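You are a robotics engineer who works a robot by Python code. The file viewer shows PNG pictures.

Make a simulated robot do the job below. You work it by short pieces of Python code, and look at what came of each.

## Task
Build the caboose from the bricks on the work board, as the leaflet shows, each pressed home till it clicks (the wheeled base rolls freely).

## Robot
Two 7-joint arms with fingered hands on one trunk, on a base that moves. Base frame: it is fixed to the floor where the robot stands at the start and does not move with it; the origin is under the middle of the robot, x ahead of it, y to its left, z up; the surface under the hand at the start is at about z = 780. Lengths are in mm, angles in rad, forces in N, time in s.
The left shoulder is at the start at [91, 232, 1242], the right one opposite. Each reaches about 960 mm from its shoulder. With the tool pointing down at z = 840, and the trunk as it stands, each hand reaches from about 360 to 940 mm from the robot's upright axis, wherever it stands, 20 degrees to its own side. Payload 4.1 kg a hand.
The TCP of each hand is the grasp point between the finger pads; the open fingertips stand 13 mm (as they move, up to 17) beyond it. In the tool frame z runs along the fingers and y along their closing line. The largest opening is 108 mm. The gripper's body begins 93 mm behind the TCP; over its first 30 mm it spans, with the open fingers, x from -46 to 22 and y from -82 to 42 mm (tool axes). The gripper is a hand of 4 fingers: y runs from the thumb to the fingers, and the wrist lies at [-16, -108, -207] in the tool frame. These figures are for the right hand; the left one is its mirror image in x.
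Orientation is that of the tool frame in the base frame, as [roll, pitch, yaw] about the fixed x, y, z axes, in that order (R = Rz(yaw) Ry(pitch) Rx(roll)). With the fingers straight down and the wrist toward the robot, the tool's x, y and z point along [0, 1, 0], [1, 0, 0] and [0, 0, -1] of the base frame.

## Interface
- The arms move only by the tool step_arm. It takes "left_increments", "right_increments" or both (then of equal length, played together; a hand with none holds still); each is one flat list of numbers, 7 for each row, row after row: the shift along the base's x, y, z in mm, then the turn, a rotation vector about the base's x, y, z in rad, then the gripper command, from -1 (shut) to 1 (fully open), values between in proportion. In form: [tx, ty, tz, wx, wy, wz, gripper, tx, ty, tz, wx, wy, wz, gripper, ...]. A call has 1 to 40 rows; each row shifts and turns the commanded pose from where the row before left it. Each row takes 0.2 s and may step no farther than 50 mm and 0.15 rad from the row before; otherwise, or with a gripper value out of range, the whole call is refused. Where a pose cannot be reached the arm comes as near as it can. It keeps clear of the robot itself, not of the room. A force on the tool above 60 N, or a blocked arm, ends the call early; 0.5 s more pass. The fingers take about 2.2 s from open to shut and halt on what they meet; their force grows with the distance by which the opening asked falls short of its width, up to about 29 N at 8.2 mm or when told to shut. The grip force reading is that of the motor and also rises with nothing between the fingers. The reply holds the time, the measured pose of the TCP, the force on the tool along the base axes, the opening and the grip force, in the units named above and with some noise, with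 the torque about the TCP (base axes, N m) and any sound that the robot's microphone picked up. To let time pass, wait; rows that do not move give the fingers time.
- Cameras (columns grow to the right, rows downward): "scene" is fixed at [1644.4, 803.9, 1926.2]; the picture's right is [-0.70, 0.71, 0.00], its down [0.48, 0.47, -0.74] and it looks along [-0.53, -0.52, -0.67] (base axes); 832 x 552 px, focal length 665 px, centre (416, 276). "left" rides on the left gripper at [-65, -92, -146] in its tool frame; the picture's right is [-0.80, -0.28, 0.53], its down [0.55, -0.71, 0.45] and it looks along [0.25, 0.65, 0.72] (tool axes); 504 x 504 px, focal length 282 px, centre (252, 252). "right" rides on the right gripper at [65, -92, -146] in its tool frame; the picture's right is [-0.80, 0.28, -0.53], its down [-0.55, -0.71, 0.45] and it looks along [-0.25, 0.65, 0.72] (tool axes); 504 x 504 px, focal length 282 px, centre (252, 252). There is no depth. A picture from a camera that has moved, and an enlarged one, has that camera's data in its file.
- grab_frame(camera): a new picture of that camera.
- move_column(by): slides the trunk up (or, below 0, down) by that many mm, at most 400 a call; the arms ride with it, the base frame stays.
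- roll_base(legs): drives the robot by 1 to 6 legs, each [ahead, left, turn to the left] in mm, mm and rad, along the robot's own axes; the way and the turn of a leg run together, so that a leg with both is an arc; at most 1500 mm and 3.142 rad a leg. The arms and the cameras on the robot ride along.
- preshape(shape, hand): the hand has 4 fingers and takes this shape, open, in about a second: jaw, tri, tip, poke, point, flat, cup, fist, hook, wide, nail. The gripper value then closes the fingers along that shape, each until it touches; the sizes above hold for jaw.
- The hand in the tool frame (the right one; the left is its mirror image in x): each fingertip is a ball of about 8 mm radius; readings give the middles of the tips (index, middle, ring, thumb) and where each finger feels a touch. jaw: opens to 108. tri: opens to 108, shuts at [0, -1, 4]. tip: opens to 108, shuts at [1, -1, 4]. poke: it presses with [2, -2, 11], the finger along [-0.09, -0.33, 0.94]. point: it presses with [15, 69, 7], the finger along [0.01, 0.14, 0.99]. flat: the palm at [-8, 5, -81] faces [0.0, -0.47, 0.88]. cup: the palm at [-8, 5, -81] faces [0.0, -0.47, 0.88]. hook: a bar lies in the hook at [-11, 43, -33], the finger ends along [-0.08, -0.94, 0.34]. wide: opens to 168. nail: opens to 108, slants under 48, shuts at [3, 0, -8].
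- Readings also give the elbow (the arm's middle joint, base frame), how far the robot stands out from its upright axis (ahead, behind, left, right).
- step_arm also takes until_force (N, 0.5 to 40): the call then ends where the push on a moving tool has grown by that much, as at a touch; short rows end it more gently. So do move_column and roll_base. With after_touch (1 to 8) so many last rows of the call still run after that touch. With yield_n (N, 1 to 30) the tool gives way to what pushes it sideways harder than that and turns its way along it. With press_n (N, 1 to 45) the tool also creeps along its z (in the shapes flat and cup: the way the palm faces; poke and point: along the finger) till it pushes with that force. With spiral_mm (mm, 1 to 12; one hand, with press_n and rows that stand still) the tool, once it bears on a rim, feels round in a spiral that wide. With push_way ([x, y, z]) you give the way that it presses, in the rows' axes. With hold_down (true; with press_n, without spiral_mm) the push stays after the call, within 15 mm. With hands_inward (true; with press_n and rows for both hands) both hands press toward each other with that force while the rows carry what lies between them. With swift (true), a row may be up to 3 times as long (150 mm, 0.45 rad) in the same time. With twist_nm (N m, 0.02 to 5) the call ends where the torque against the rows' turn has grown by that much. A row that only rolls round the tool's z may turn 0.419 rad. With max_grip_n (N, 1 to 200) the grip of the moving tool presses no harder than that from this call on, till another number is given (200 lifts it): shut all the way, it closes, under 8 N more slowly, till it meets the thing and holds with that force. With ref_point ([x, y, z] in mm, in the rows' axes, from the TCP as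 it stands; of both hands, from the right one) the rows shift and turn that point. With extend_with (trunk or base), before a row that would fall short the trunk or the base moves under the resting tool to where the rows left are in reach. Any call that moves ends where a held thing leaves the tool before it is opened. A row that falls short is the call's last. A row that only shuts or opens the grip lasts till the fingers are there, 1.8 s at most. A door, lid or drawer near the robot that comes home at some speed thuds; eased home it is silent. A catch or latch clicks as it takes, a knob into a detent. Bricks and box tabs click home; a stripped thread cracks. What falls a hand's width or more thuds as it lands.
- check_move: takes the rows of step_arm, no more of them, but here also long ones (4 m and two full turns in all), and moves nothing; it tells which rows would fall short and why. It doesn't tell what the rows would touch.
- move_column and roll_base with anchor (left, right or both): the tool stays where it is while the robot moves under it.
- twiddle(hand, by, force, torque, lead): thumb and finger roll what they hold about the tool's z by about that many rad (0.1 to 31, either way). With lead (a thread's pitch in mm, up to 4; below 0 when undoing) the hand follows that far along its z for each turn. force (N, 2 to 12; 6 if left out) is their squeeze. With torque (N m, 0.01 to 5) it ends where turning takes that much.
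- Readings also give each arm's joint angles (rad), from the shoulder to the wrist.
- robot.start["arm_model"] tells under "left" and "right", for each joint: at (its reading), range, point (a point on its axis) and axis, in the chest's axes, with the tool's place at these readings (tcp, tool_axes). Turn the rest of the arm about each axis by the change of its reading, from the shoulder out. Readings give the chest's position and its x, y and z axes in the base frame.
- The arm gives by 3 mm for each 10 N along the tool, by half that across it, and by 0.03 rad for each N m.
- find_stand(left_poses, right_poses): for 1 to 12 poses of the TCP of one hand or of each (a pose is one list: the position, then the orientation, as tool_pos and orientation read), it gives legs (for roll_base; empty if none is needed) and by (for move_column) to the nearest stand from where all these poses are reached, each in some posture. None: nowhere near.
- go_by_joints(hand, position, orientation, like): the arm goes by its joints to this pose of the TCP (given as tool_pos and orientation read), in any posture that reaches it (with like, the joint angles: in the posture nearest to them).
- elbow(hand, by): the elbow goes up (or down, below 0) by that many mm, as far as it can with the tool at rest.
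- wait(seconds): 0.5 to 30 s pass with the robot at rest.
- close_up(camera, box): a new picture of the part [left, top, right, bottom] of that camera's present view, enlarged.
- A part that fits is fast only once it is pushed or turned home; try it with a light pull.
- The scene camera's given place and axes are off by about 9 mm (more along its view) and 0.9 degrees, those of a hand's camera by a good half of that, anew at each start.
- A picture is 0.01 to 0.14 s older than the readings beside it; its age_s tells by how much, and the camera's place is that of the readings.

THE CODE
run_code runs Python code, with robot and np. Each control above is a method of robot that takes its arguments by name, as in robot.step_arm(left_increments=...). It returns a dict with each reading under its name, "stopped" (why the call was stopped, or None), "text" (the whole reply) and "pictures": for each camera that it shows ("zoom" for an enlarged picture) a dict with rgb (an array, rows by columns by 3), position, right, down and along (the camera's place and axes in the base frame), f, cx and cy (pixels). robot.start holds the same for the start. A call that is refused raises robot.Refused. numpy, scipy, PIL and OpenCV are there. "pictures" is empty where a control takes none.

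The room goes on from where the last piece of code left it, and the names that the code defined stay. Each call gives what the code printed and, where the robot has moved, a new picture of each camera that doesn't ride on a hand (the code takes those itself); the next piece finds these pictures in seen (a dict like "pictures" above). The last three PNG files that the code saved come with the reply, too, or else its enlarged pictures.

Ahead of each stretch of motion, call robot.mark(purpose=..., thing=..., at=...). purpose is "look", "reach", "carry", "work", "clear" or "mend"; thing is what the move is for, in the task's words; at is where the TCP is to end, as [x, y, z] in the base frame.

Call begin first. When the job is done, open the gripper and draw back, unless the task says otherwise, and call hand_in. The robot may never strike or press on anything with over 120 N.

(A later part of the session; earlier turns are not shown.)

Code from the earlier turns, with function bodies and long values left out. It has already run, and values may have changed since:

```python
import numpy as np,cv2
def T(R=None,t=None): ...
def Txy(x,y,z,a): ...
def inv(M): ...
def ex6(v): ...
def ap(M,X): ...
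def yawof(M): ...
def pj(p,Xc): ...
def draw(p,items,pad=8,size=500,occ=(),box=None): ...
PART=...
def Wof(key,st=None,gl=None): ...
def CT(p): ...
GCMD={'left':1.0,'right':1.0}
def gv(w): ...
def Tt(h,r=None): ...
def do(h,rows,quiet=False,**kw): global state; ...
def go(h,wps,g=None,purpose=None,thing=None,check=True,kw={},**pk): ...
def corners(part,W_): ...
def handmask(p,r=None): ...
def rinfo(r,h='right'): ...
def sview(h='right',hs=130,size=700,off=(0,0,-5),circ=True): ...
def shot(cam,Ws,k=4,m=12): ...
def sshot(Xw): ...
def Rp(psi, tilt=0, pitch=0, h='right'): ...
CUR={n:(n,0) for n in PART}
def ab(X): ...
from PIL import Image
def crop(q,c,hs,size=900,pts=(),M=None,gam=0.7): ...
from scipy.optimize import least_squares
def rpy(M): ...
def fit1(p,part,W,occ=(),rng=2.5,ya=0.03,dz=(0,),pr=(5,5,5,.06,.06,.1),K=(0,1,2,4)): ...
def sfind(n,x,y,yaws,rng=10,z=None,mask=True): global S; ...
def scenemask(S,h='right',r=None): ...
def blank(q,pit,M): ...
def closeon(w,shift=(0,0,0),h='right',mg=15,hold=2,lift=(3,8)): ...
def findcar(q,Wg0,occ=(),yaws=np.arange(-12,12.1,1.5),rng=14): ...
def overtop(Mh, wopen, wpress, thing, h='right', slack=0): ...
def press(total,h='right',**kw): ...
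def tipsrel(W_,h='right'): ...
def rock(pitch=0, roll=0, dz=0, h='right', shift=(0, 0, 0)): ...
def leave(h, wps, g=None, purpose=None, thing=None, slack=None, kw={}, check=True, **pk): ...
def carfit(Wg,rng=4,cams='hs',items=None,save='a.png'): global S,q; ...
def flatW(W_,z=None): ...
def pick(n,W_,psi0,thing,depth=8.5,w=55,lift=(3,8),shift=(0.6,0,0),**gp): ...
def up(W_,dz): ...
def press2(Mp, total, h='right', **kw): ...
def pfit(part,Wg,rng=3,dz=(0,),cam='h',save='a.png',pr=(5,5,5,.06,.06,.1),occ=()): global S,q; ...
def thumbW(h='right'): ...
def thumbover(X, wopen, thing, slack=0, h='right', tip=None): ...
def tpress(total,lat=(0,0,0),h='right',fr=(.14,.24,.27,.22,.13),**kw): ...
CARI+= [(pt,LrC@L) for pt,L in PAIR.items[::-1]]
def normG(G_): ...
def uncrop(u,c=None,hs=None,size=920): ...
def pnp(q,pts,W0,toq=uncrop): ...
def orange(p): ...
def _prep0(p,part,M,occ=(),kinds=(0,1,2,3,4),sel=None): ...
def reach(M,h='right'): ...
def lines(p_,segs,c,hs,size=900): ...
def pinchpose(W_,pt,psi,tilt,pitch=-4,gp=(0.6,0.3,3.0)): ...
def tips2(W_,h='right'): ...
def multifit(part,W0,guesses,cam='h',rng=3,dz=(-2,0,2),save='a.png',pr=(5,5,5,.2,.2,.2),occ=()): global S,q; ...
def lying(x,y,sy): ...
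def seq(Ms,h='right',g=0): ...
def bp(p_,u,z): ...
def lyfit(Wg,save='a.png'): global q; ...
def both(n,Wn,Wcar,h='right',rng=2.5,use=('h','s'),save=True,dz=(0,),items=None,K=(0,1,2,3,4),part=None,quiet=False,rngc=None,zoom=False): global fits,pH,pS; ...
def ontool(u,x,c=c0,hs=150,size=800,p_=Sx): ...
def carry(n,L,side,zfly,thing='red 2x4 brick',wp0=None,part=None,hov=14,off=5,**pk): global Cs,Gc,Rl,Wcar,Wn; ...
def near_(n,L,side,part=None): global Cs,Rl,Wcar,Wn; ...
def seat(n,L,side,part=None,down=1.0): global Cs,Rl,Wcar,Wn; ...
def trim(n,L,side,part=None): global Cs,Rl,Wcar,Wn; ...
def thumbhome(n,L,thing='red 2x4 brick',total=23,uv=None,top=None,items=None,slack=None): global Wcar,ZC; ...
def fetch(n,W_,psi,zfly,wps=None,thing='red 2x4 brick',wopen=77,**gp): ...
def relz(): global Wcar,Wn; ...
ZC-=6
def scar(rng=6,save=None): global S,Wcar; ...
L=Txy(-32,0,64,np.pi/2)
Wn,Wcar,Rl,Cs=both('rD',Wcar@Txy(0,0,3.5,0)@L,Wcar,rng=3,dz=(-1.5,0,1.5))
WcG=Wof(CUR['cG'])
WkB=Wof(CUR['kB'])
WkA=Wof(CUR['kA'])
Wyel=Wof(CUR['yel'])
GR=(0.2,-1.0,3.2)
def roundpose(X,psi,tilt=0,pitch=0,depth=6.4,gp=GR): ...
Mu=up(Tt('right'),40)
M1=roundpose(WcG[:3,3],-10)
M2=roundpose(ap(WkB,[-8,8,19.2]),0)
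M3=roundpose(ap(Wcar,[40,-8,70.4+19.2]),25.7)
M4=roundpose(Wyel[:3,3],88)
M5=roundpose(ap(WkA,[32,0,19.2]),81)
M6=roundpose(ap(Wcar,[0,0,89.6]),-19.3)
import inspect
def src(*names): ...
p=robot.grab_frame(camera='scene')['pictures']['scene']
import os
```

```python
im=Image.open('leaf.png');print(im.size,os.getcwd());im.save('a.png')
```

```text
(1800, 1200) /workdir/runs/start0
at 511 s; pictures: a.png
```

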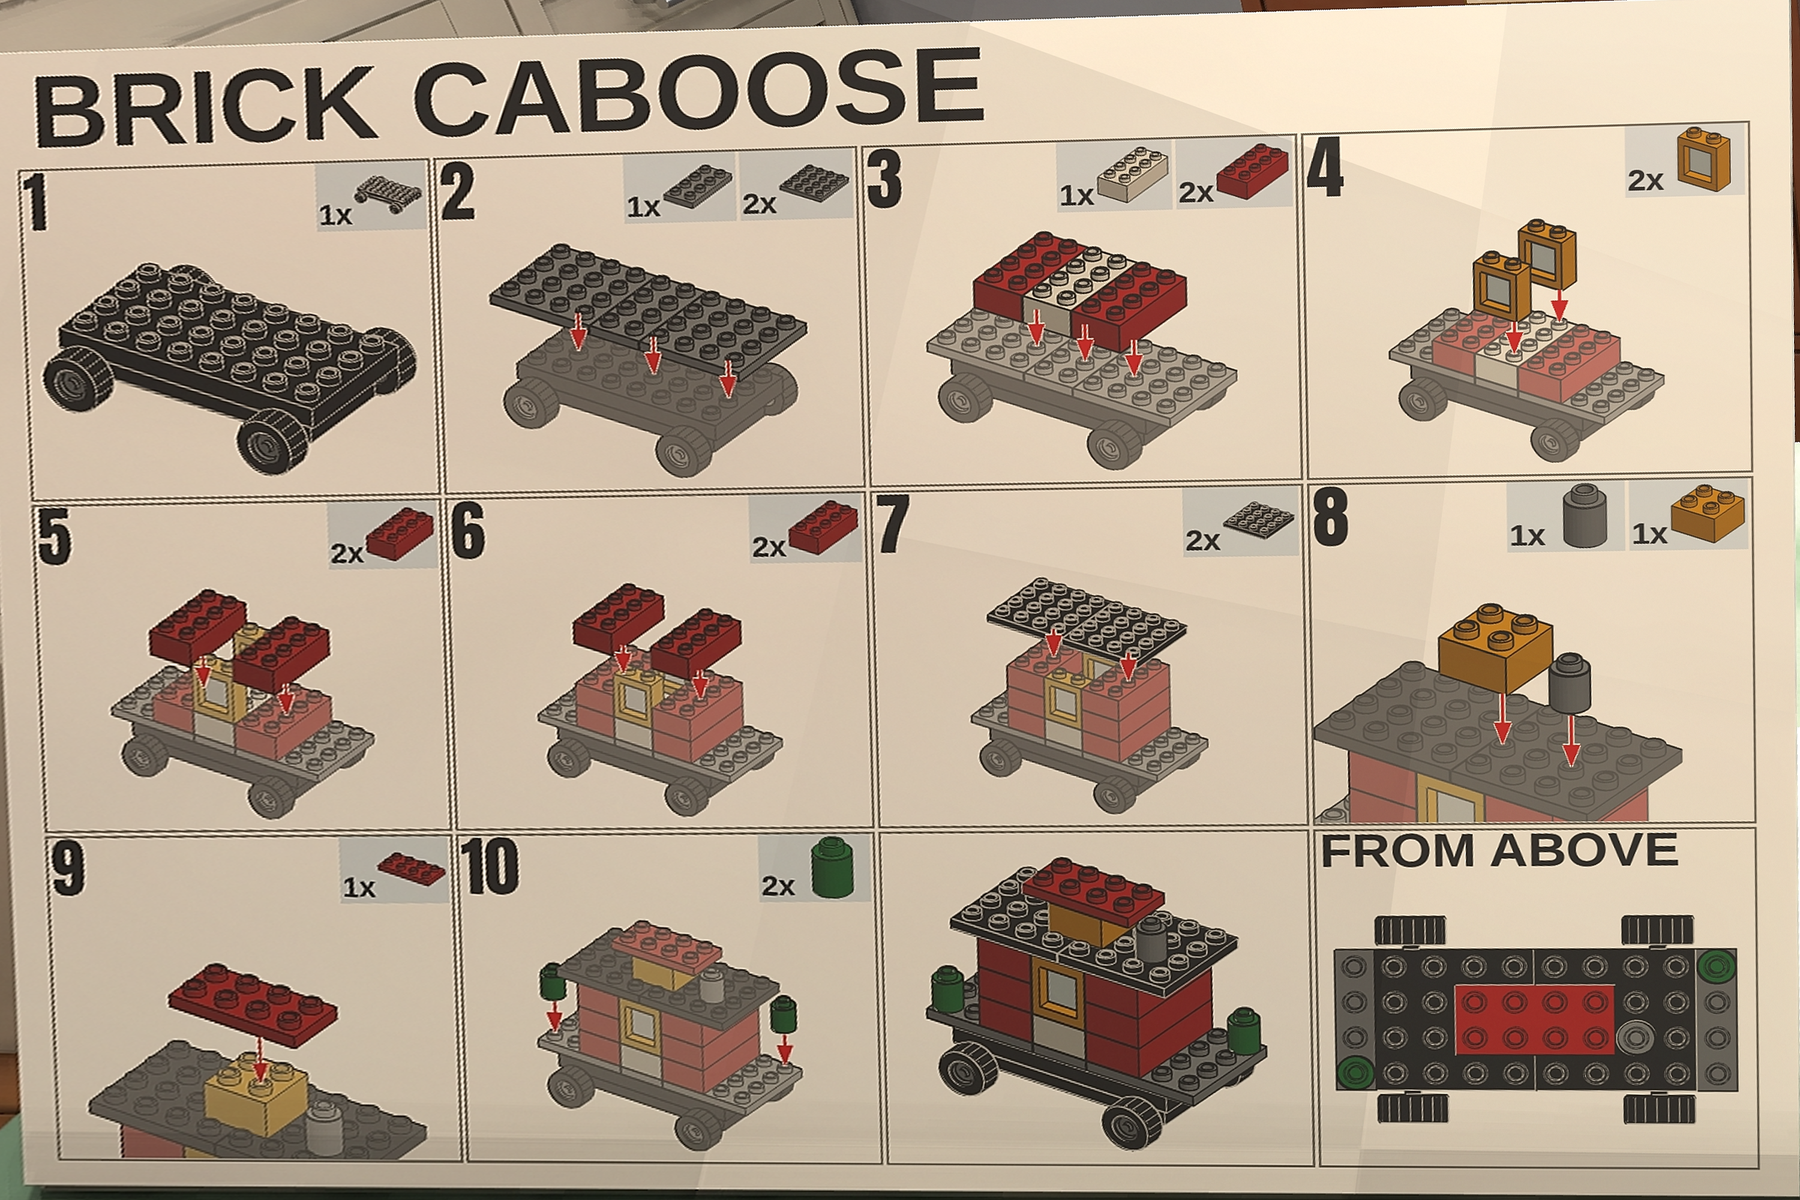

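```python
print(WcG[:3,3],ab(WcG[:3,3]))
P0=Tt('right')[:3,3]
Mg=roundpose(WcG[:3,3],-10,tilt=0,pitch=-4)
Mh=up(Mg,52)
r=leave('right',[[P0[0],P0[1],918],[Mg[0,3]-5,Mg[1,3]+6,918],Mh],gv(90),'reach','grey round brick',slack=P0[2]-ZC,rad=18,rspan=(0.25,0.95),gspan=(0.3,1))
r=robot.preshape(shape='tip',hand='right');state=r;GCMD['right']=1.0;rinfo(r)
print(r['right_joint angles'])
W1=pfit(PART['cG'],WcG,rng=5,dz=(-2,0,2),pr=(5,5,5,.01,.01,.01))
scar(save='b.png')
```

```text
[ 752.72 -405.43  810.63] [370.41 208.36]
t=512.8 right pos [ 751.2 -410.7  857.6] ori [3.04, 0.007, 1.387] F [-0.5, -0.2, 0.9] Tq [-0.03, 0.02, -0.01] w 89.5 gf 0.1 | stop: None []
   err [-2.25 -4.94 -1.89] [-12.55 -30.02  -9.15] rows 7
['right_fingertips: [[0.3, 60.0, 3.1], [-10.2, -4.2, -46.5], [-27.4, -7.5, -60.6], [-6.2, -61.1, 1.3]]']
[1.255, 1.447, -2.018, 1.808, 0.295, -0.679, 2.028]
fit 101 0.87 [ 748.4 -404.4  814.6] [-0.21  0.13 -4.8 ] tips [[62.9, -12.0, 46.2], [-57.8, -6.5, 35.4]]
car 2314 0.35 [ 628.4 -337.1  822. ] [  -0.1    -0.12 -109.25]
Traceback (most recent call last):
  File "code289", line 9, in <module>
    scar(save='b.png')
    ~~~~^^^^^^^^^^^^^^
  File "code273", line 8, in scar
    else:raise RuntimeError('car lost')
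         ^^^^^^^^^^^^^^^^^^^^^^^^^^^^^^
RuntimeError: car lost
at 514 s; pictures: scene, a.png, b.png
```

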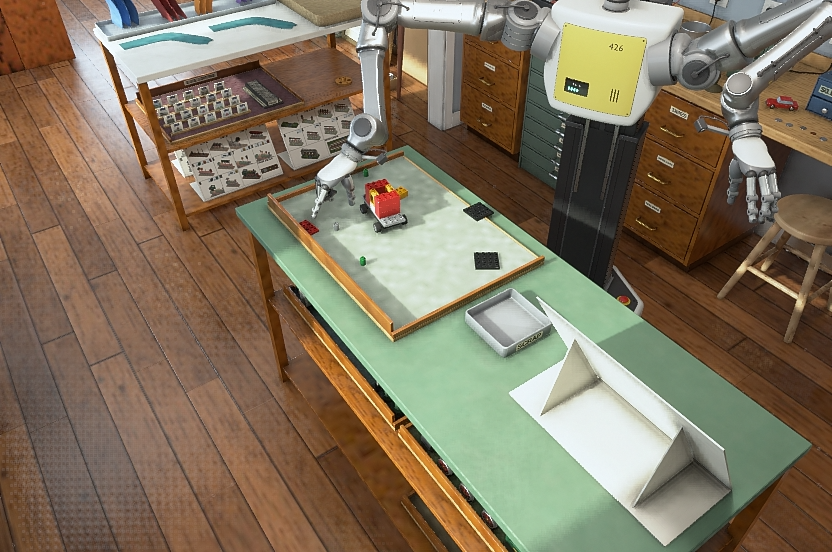

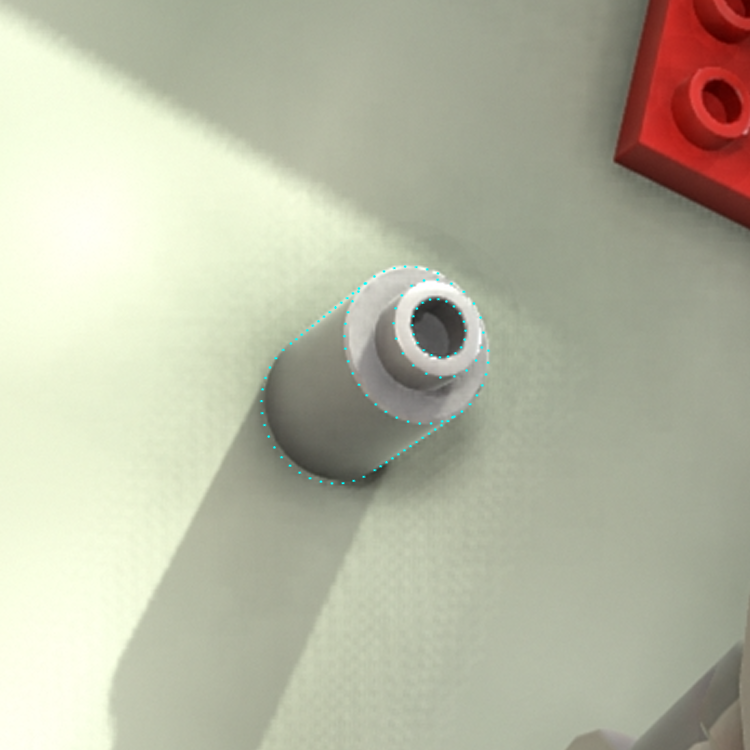

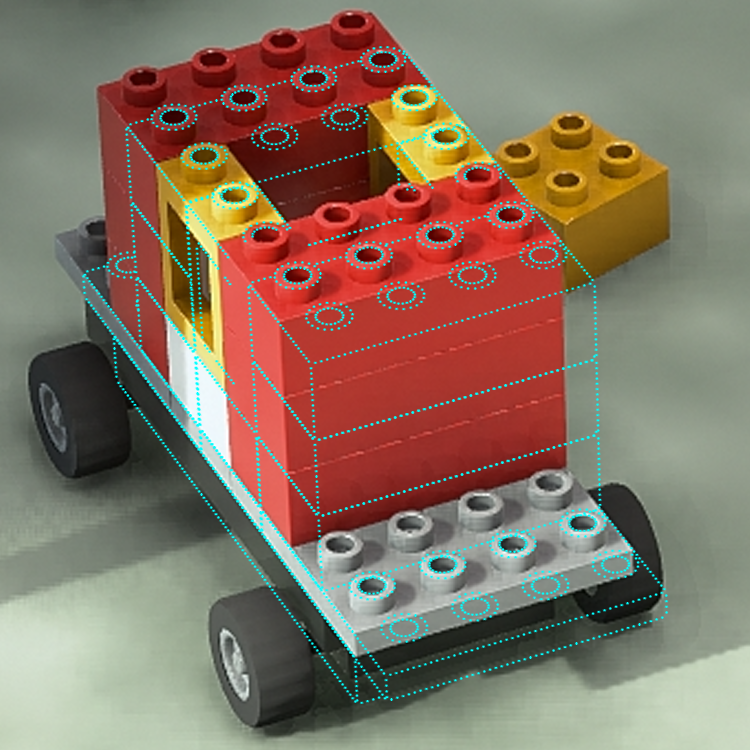

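```python
Wcar=Wcar@Txy(16,0,0,0);scar(save='b.png')
W1=pfit(PART['cG'],WcG,rng=5,dz=(0,),pr=(5,5,.2,.002,.002,.002))
W2=sfind('cG',WcG[0,3],WcG[1,3],[0],rng=5)
print(Tt('right')[:3,3],rpy(Tt('right')))
```

```text
car 2465 0.62 [ 623.7 -351.6  822.6] [  -0.1    -0.11 -109.28]
fit 101 0.81 [ 750.3 -406.   810.6] [-0.02  0.01 -4.8 ] tips [[61.1, -10.3, 50.0], [-59.6, -4.8, 39.4]]
cG scene [ 752.7 -405.4  810.6] 0.1 ab [370.4 208.4] inl 0.73 [np.float64(2.1)]
[ 751.2 -410.8  857.6] [174.12   0.4   79.47]
at 514 s; pictures: a.png, b.png
```

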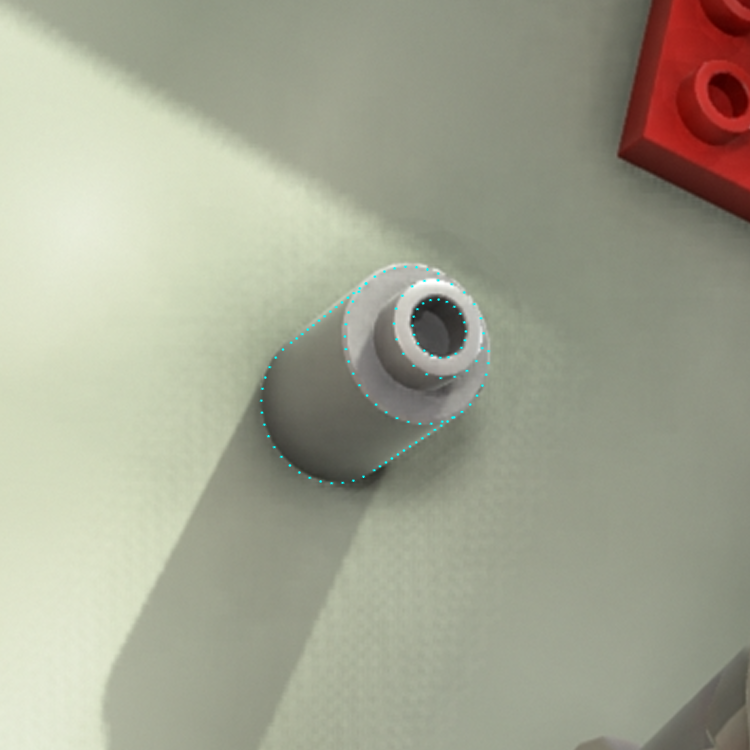

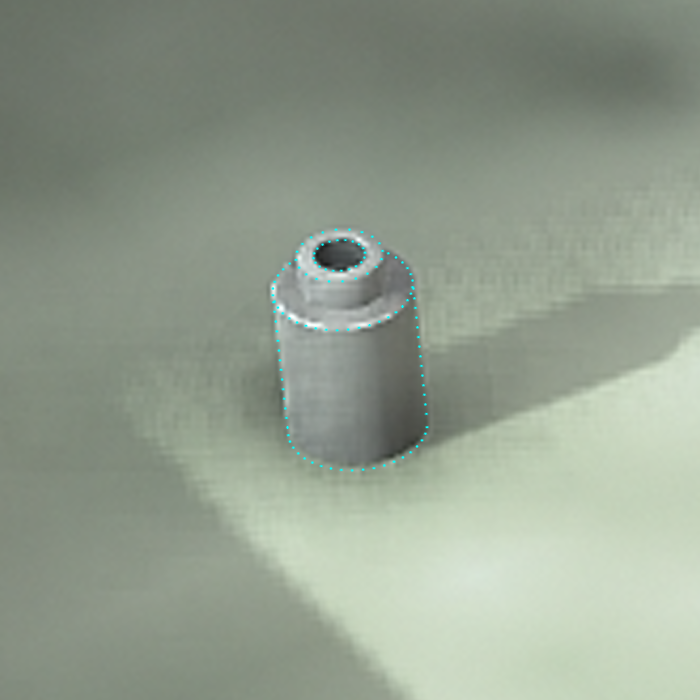

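```python
Wn=Txy(750.8,-405.9,810.6,0)
Mg=roundpose(Wn[:3,3],-10,pitch=0,depth=6.0)
r=go('right',[Mg[:3,3]+[0,0,24],Mg],gv(34),'reach','grey round brick',step=9,gspan=(0,0.8),rspan=(0,0.6),rad=10)
rinfo(r)
W1=pfit(PART['cG'],Wn,rng=4,dz=(0,),pr=(5,5,.5,.002,.002,.002))
print('in tool',np.round((inv(Tt('right'))@W1)[:3,3],2))
sview('right',110).save('b.png')
```

```text
t=516.0 right pos [ 751.9 -406.1  809.3] ori [3.141, -0.003, 1.394] F [-0.1, 0.6, -0.2] Tq [0.01, 0.02, 0.03] w 32.0 gf 0.0 | stop: None []
   err [0.15 0.17 1.5 ] [ 2.85 -1.11 -2.26] rows 8
['right_fingertips: [[1.1, 19.3, 3.1], [-8.8, -4.1, -51.5], [-27.7, -6.6, -60.8], [-1.0, -21.8, 1.2]]']
fit 74 0.89 [ 751.7 -405.3  810.7] [ 0.01 -0.01 -0.  ] tips [[19.4, -3.1, -4.5], [-21.4, 2.1, -2.7]]
in tool [ 0.71 -0.32 -1.44]
at 516 s; pictures: scene, a.png, b.png
```

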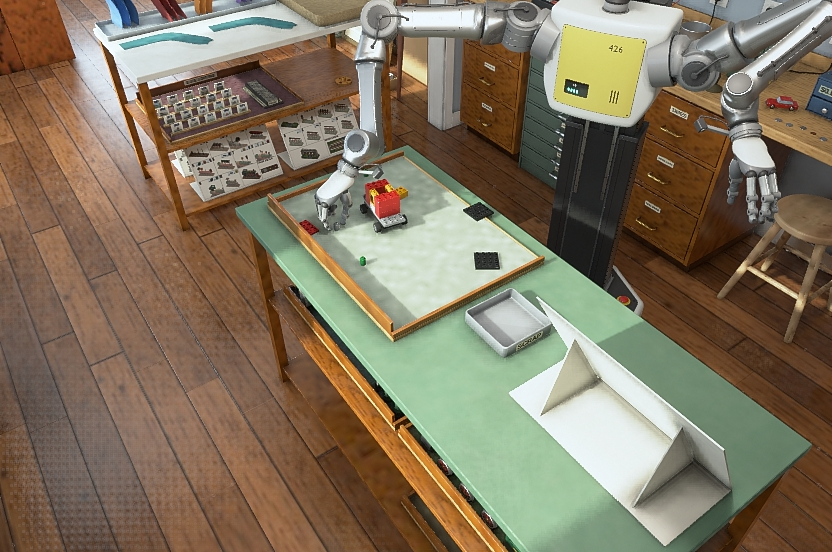

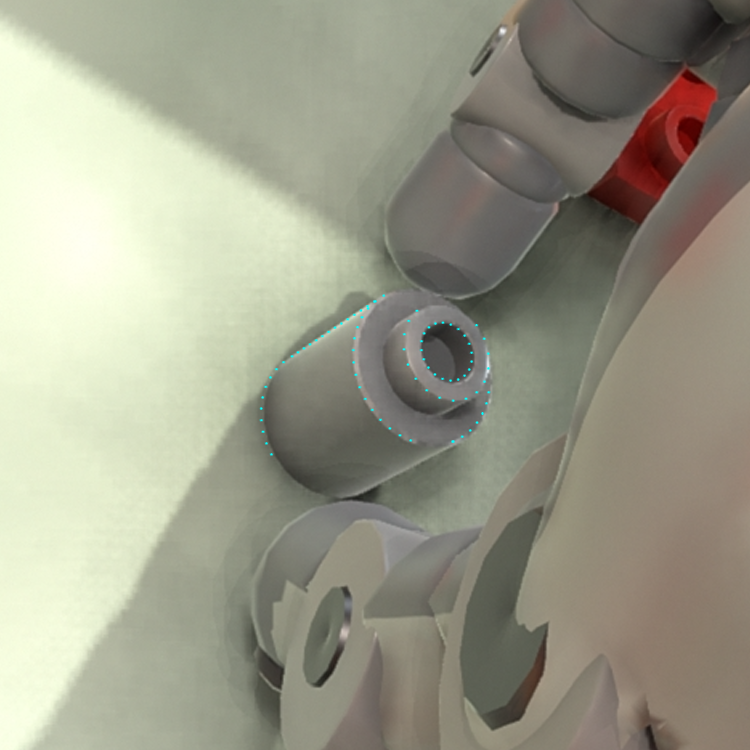

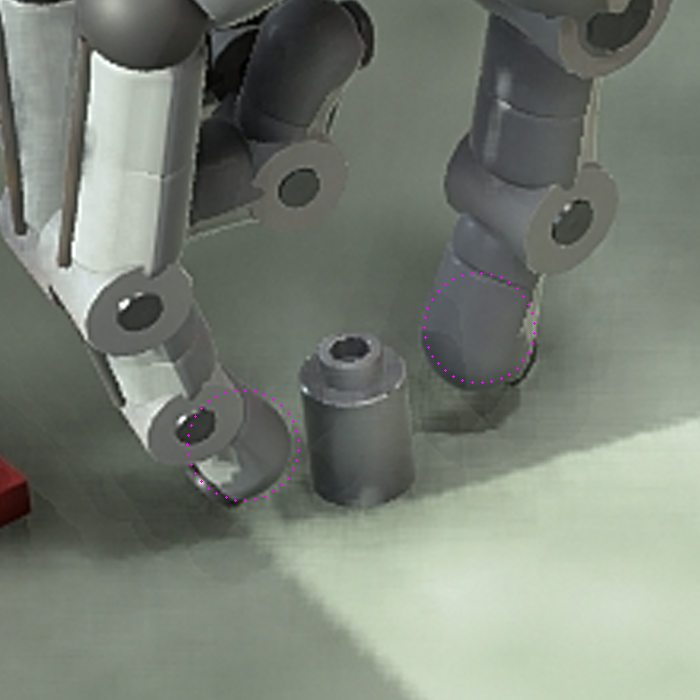

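```python
robot.mark(purpose='carry',thing='grey round brick',at=[float(v) for v in Tt('right')[:3,3]+[0,0,12]])
G_=inv(Tt('right')@T(None,np.array([0.35,0.6,2.0])))@W1
d=Tt('right')[:3,:3]@np.array([0.35,0.6,2.0])
g=gv(6.5)
r=do('right',[list(d)+[0,0,0,gv(27)],[0,0,0,0,0,0,g],[0,0,0,0,0,0,g],[0,0,0,0,0,0,g],[0,0,3,0,0,0,g],[0,0,9,0,0,0,g]],max_grip_n=12);rinfo(r)
Wn=multifit(PART['cG'],Tt('right')@G_,[(0,0,0),(4,0,0),(-4,0,0),(0,4,0),(0,-4,0)],rng=2.5,dz=(-1,0,1),pr=(5,5,2,.2,.2,.002))
print('in tool',np.round((inv(Tt('right'))@Wn)[:3,3],2))
sview('right',90).save('b.png')
```

```text
t=518.5 right pos [ 752.3 -405.2  818.8] ori [3.139, -0.005, 1.394] F [-0.9, 0.2, 0.0] Tq [0.02, 0.0, -0.02] w 11.1 gf 11.4 | stop: None []
['right_fingertips: [[1.3, 12.7, 3.3], [-10.2, -2.6, -62.9], [-27.1, -3.6, -71.3], [0.2, -12.7, 2.9]]', 'right_touch: [[0.8, 7.7, 3.8], -, -, [1.1, -8.7, 3.1]]']
[(0.35, (-4, 0, 0)), (0.33, (0, -4, 0)), (0.32, (0, 0, 0)), (0.32, (4, 0, 0))] n 22 [ 752.2 -405.   823.2] [-1.59 -0.04 -0.01] tips [[12.8, -0.9, -7.7], [-12.4, 2.5, -7.3]]
in tool [ 0.18 -0.07 -4.44]
at 518 s; pictures: scene, a.png, b.png
```

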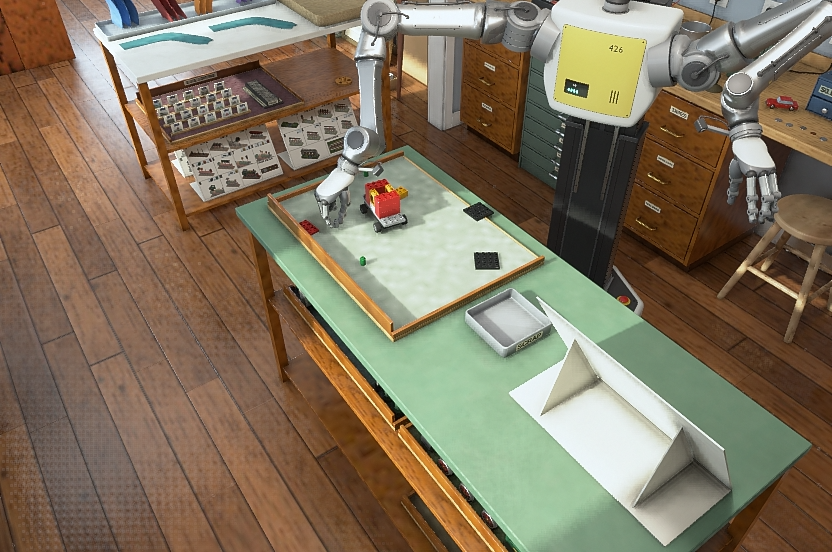

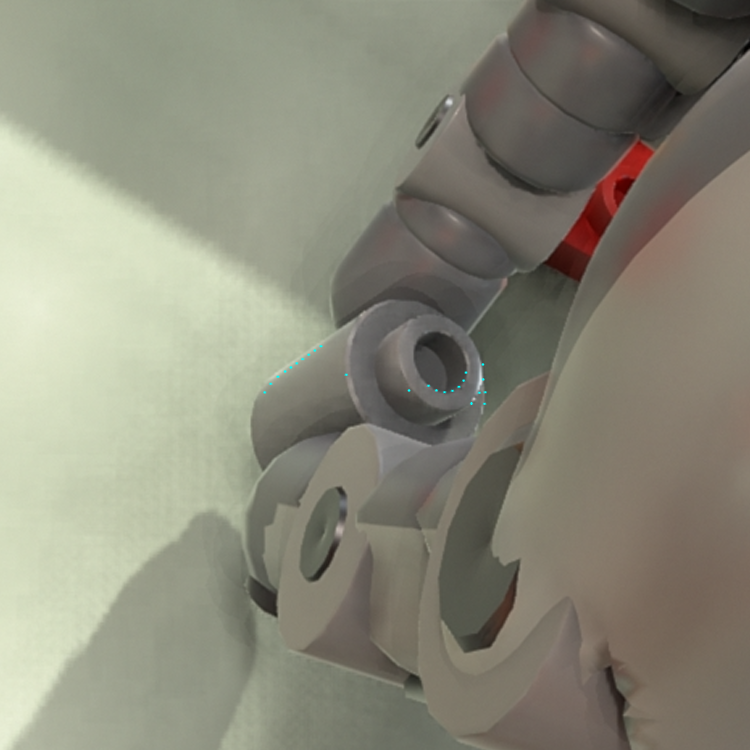

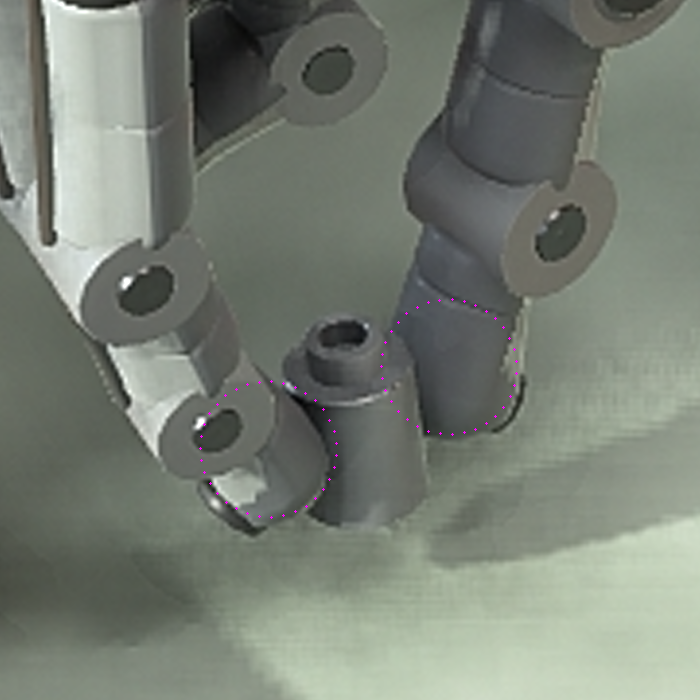

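```python
q=shot('right',[corners(PART['cG'],Wn)],k=6,m=10);S=sshot(Wn[:3,3])
print(q['rgb'].shape,q['k'],S['rgb'].shape)
def rcrop(p,W_,hs_mm=19,size=900):
    X=ap(inv(CT(p))@W_,[0,0,-7]);c=pj(p,X);hs=p['f']*hs_mm/X[2];return c,hs
cH,hH=rcrop(q,Wn);cS,hS=rcrop(S,Wn)
o=Image.new('RGB',(1800,900));o.paste(crop(q,cH,hH),(0,0));o.paste(crop(S,cS,hS),(900,0));o.save('a.png')
```

```text
(504, 504, 3) 6 (552, 832, 3)
at 518 s; pictures: a.png
```

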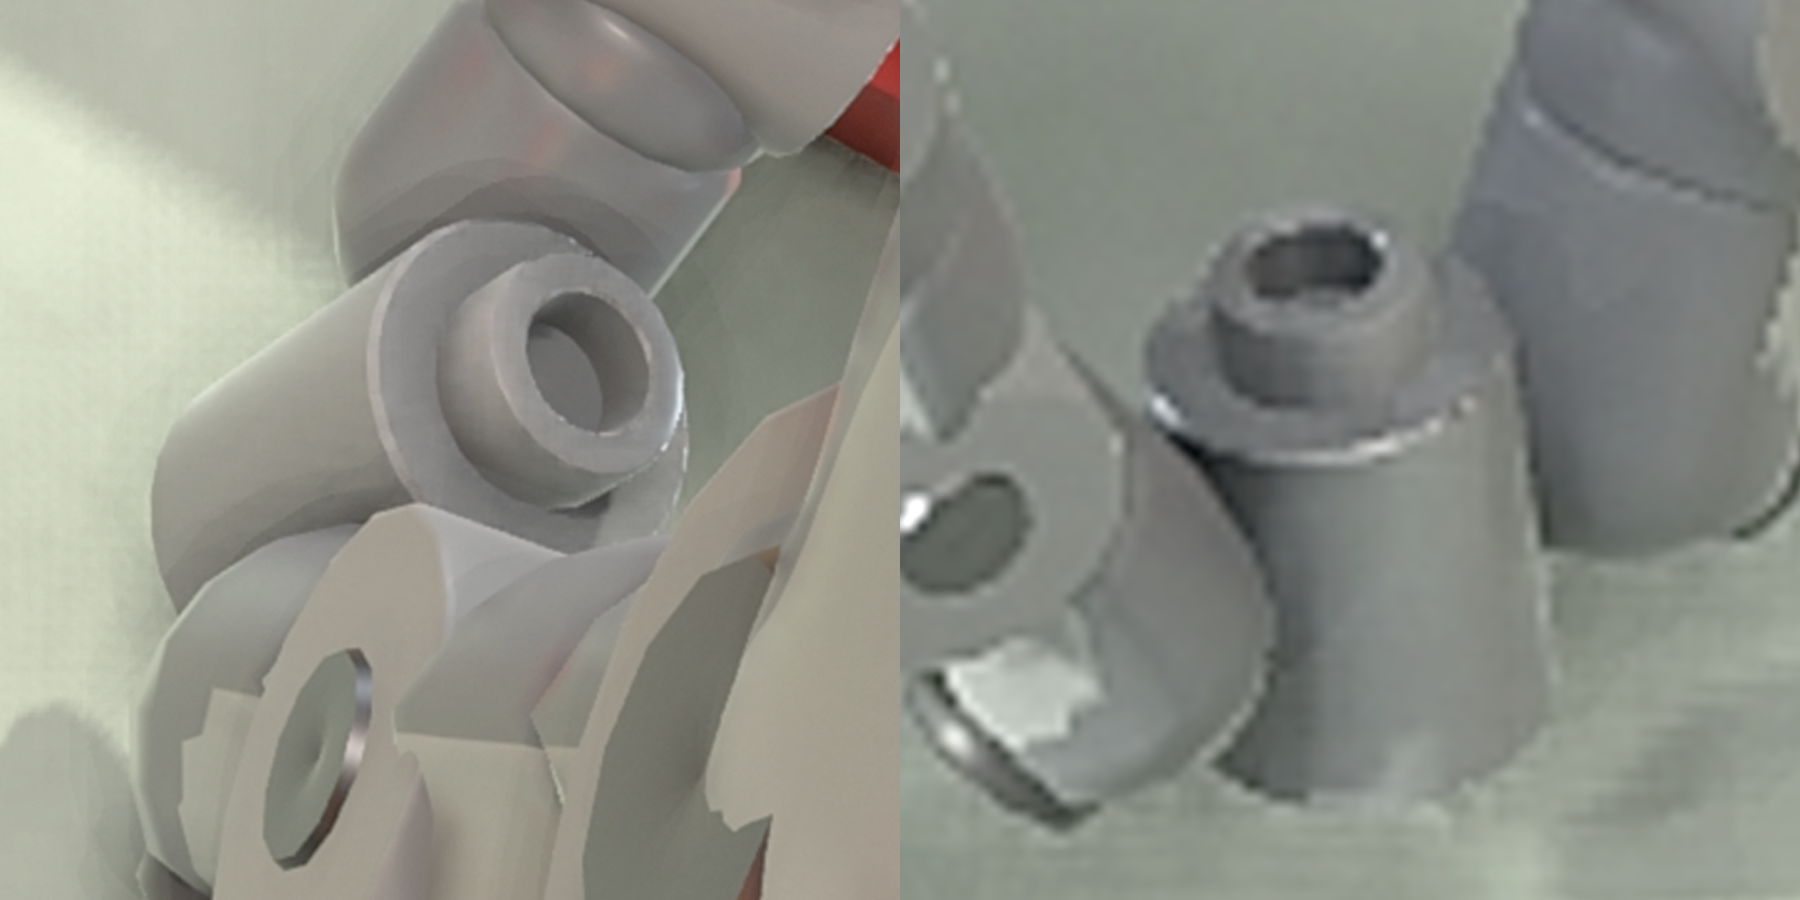

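```python
RR=7.85
FE={'hole':(2.8,4.4),'stop':(4.7,4.3),'sbase':(4.7,0),'rim':(RR,-0.3),'bot':(RR,-19.0),'sil':(RR,None)}
def rres(p,M,pts):
    # M: part in camera; pts: {kind:[uv]} ; residuals in mm across the ray
    Mi=inv(M);o=Mi[:3,3];out=[]
    for k,us in pts.items():
        r_,z=FE[k]
        for u in us:
            d=Mi[:3,:3]@np.array([(u[0]-p['cx'])/p['f'],(u[1]-p['cy'])/p['f'],1.]);d/=np.linalg.norm(d)
            if z is None:
                n=np.cross(d,[0,0,1]);out.append(abs(o@n)/np.linalg.norm(n)-r_)
            else:
                X=o+d*(z-o[2])/d[2];rad=np.hypot(X[0],X[1]);tg=np.array([-X[1],X[0],0])/rad;n=np.cross(d,tg);n/=np.linalg.norm(n)
                out.append((rad-r_)*abs(n[:2]@X[:2]/rad))
    return np.array(out)
def rfit(views,W0,sg=(0.12,0.2),cs=1.0):
    def un(x): return W0@ex6(np.r_[x[:5],0])
    def res(x):
        W_=un(x);r=[]
        for j,(p,pts) in enumerate(views):
            dj=x[5:8] if j==1 else np.zeros(3);r.append(rres(p,inv(CT(p))@T(None,dj)@W_,pts)/sg[j])
        return np.concatenate(r+[x[5:8]/cs,x[:5]/np.array([3,3,3,.2,.2])])
    s=least_squares(res,np.zeros(8),loss='soft_l1');W_=un(s.x);C=np.linalg.inv(s.jac.T@s.jac)
    print('round',np.round(W_[:3,3],2),rpy(W_),'sd',np.round(np.sqrt(np.diag(C))[:5]*[1,1,1,57,57],2),'scene off',np.round(s.x[5:],1),'rms',np.round(np.sqrt(np.mean(s.fun**2)),2));return W_
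def U(pts,c,hs,dx=0,size=900): return {k:[uncrop((u[0]-dx,u[1]),c,hs,size) for u in v] for k,v in pts.items()}
pH_=U(dict(hole=[(527,345),(570,292),(620,312),(650,375),(603,432),(552,405)],stop=[(490,330),(560,253),(683,385),(610,473),(540,445)],sbase=[(437,370),(480,470),(555,510)],rim=[(366,345),(385,445),(470,220),(410,248),(688,450)],sil=[(190,402),(300,325),(385,268)],bot=[(152,500),(160,450),(175,603),(157,560)]),cH,hH)
pS_=U(dict(hole=[(1243,270),(1320,224),(1387,252),(1305,300),(1355,288)],rim=[(1145,350),(1310,467),(1475,410)],sil=[(1528,450),(1550,640)],bot=[(1215,765),(1300,803),(1400,800),(1500,762),(1550,700)]),cS,hS,900)
Wr=rfit([(q,pH_)],Wn);Wr2=rfit([(q,pH_),(S,pS_)],Wn)
for W_ in(Wr,Wr2):G_=inv(Tt('right'))@W_;print(np.round(G_[:3,3],2),'axis in tool',np.round(G_[:3,2],3),tips2(W_))
q['mask']=None;S['mask']=None
o=Image.new('RGB',(1500,750));o.paste(draw(q,[(PART['cG'],inv(CT(q))@Wr2)],pad=20,size=750),(0,0));o.paste(draw(S,[(PART['cG'],inv(CT(S))@Wr2)],pad=20,size=750),(750,0));o.save('a.png')
```

```text
round [ 752.92 -405.64  822.14] [ 0.07  1.26 -0.02] sd [0.41 0.36 0.77 0.33 0.38] scene off [0. 0. 0.] rms 0.67
round [ 752.81 -405.51  822.37] [-0.16  1.25 -0.03] sd [0.32 0.28 0.6  0.29 0.33] scene off [-0.1  0.  -0.2] rms 0.77
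[-0.31  0.7  -3.34] axis in tool [ 0.01  0.02 -1.  ] [[12.3, -0.5, -6.3], [-12.9, 2.9, -6.6]]
[-0.2   0.56 -3.57] axis in tool [ 0.01  0.02 -1.  ] [[12.4, -0.6, -6.6], [-12.8, 2.8, -6.8]]
at 518 s; pictures: a.png
```

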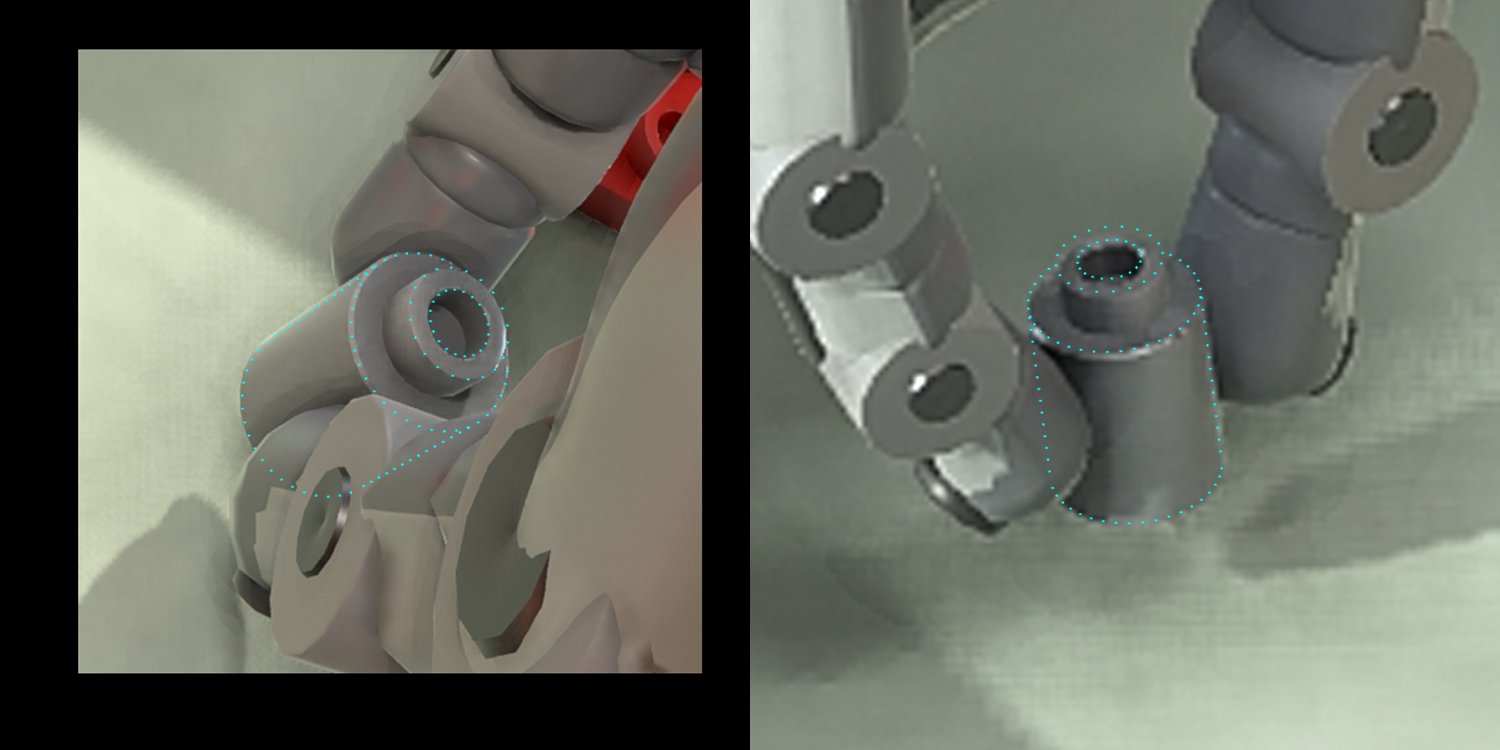

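```python
Gr=inv(Tt('right'))@Wr2;Mrc=inv(CT(q))@Wr2   # round in tool, in hand camera
print(np.round(WkB[:3,3],1),np.degrees(yawof(WkB)))
Lr=Txy(-8,8,19.2,0)
Xs=ap(WkB,[-8,8,19.2+4.4+7])
R_=Rp(0,0,0);M1=T(R_,Xs-R_@Gr[:3,3])
P0=Tt('right')[:3,3]
r=go('right',[[748,-385,915],[690,-245,922],[M1[0,3]+8,M1[1,3]-16,875],M1],None,'carry','grey round brick',rad=45,rspan=(0.1,0.8));rinfo(r);print(r['right_joint angles'])
def platefit(n,Wg,held=(),rng=4,cams='hs',dz=(-2,0,2)):
    global q,S
    out={};ims=[]
    for c in cams:
        if c=='h':q=shot('right',[corners(PART[n],Wg)],m=20);handmask(q);p_=q
        else:S=sshot(Wg[:3,3]);S['refdepth']=None;scenemask(S);p_=S
        p2=p_
        for pt,Wh in held:p2=blank(p2,[(pt,np.eye(4))],inv(CT(p_))@Wh)
        f=fit1(p2,PART[n],Wg,rng=rng,dz=dz if c=='h' else (0,),pr=(5,5,3,.01,.01,.1) if c=='h' else (5,5,.2,.002,.002,.1));W_=CT(p_)@f['M'];out[c]=W_
        print(c,'n',f['n'],'inl',round(f['inl'],2),np.round(W_[:3,3],1),rpy(W_))
        p3=dict(p_);p3['mask']=None
        ims.append(draw(p3,[(PART[n],f['M'])]+[(pt,inv(CT(p_))@Wh) for pt,Wh in held],pad=10,size=850))
    o=Image.new('RGB',(850*len(ims),850));[o.paste(im,(850*i,0)) for i,im in enumerate(ims)];o.save('a.png');return out
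Wn=Tt('right')@Gr
F=platefit('kB',WkB,[(PART['cG'],Wn)])
for c in F:print(c,'round foot in plate',np.round(ap(inv(F[c])@Wn,[0,0,-19.2]),2))
```

```text
[567.8 -15.8 797.8] 44.92016259472672
t=522.5 right pos [555.5 -16.8 824.8] ori [-3.14, 0.003, 1.572] F [0.3, -0.9, -1.0] Tq [-0.03, -0.01, 0.01] w 11.6 gf 12.1 | stop: None []
   err [-0.44 -1.19 -0.06] [-3.    1.59  1.2 ] rows 15
['right_fingertips: [[1.3, 12.7, 3.3], [-10.2, -2.6, -62.9], [-27.1, -3.6, -71.3], [0.2, -12.7, 2.9]]', 'right_touch: [[0.0, 8.0, 3.0], -, -, [1.5, -8.1, 3.3]]']
[1.429, 0.686, -2.021, 2.164, 0.531, -1.395, 2.393]
h n 429 inl 0.78 [567.  -16.3 797. ] [ 0.3   0.19 44.91]
s n 706 inl 0.73 [567.8 -15.8 797.8] [ 0.01  0.06 44.88]
h round foot in plate [-8.81  7.44 12.07]
s round foot in plate [-9.75  7.55 11.32]
at 523 s; pictures: scene, a.png
```

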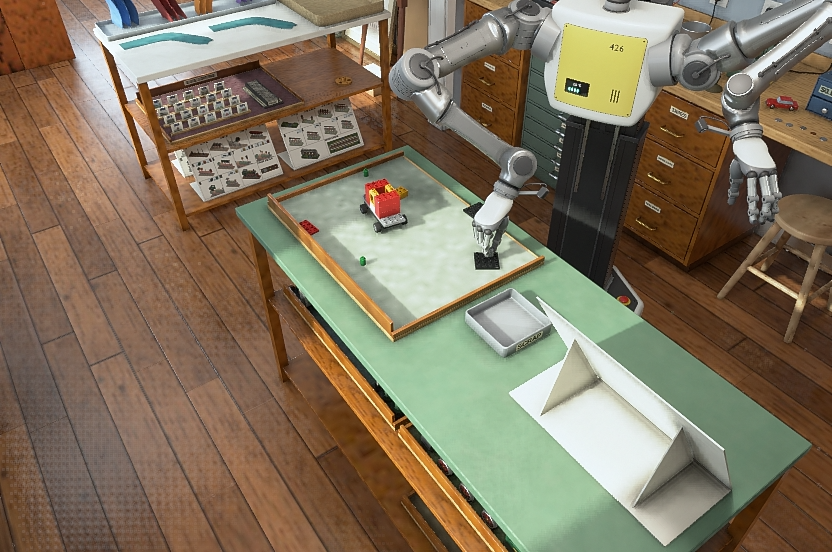

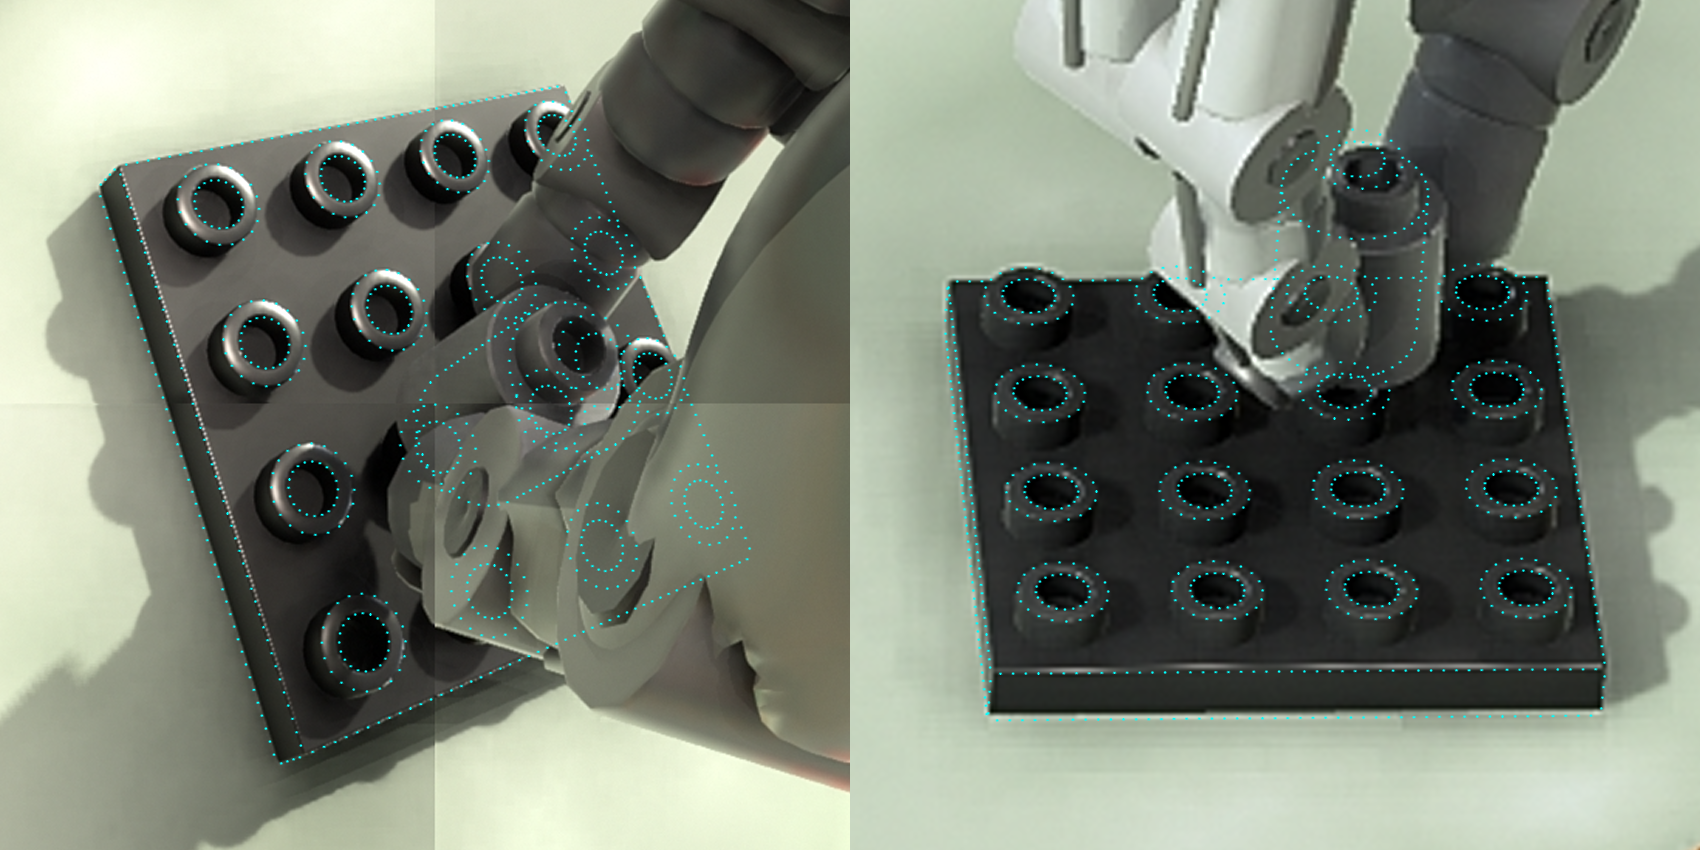

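```python
qP=q;SP=S
print(np.round((inv(CT(q))@Wn)[:3,3]-Mrc[:3,3],2))
q=shot('right',[corners(PART['cG'],Wn)],k=6,m=10);S=sshot(Wn[:3,3])
print(np.round((inv(CT(q))@Wn)[:3,3]-Mrc[:3,3],2))
cH,hH=rcrop(q,Wn);cS,hS=rcrop(S,Wn)
o=Image.new('RGB',(1800,900));o.paste(crop(q,cH,hH,gam=.5),(0,0));o.paste(crop(S,cS,hS,gam=.5),(900,0));o.save('a.png')
```

```text
[ 2.    1.24 -0.95]
[ 2.    1.24 -0.95]
at 523 s; pictures: a.png
```

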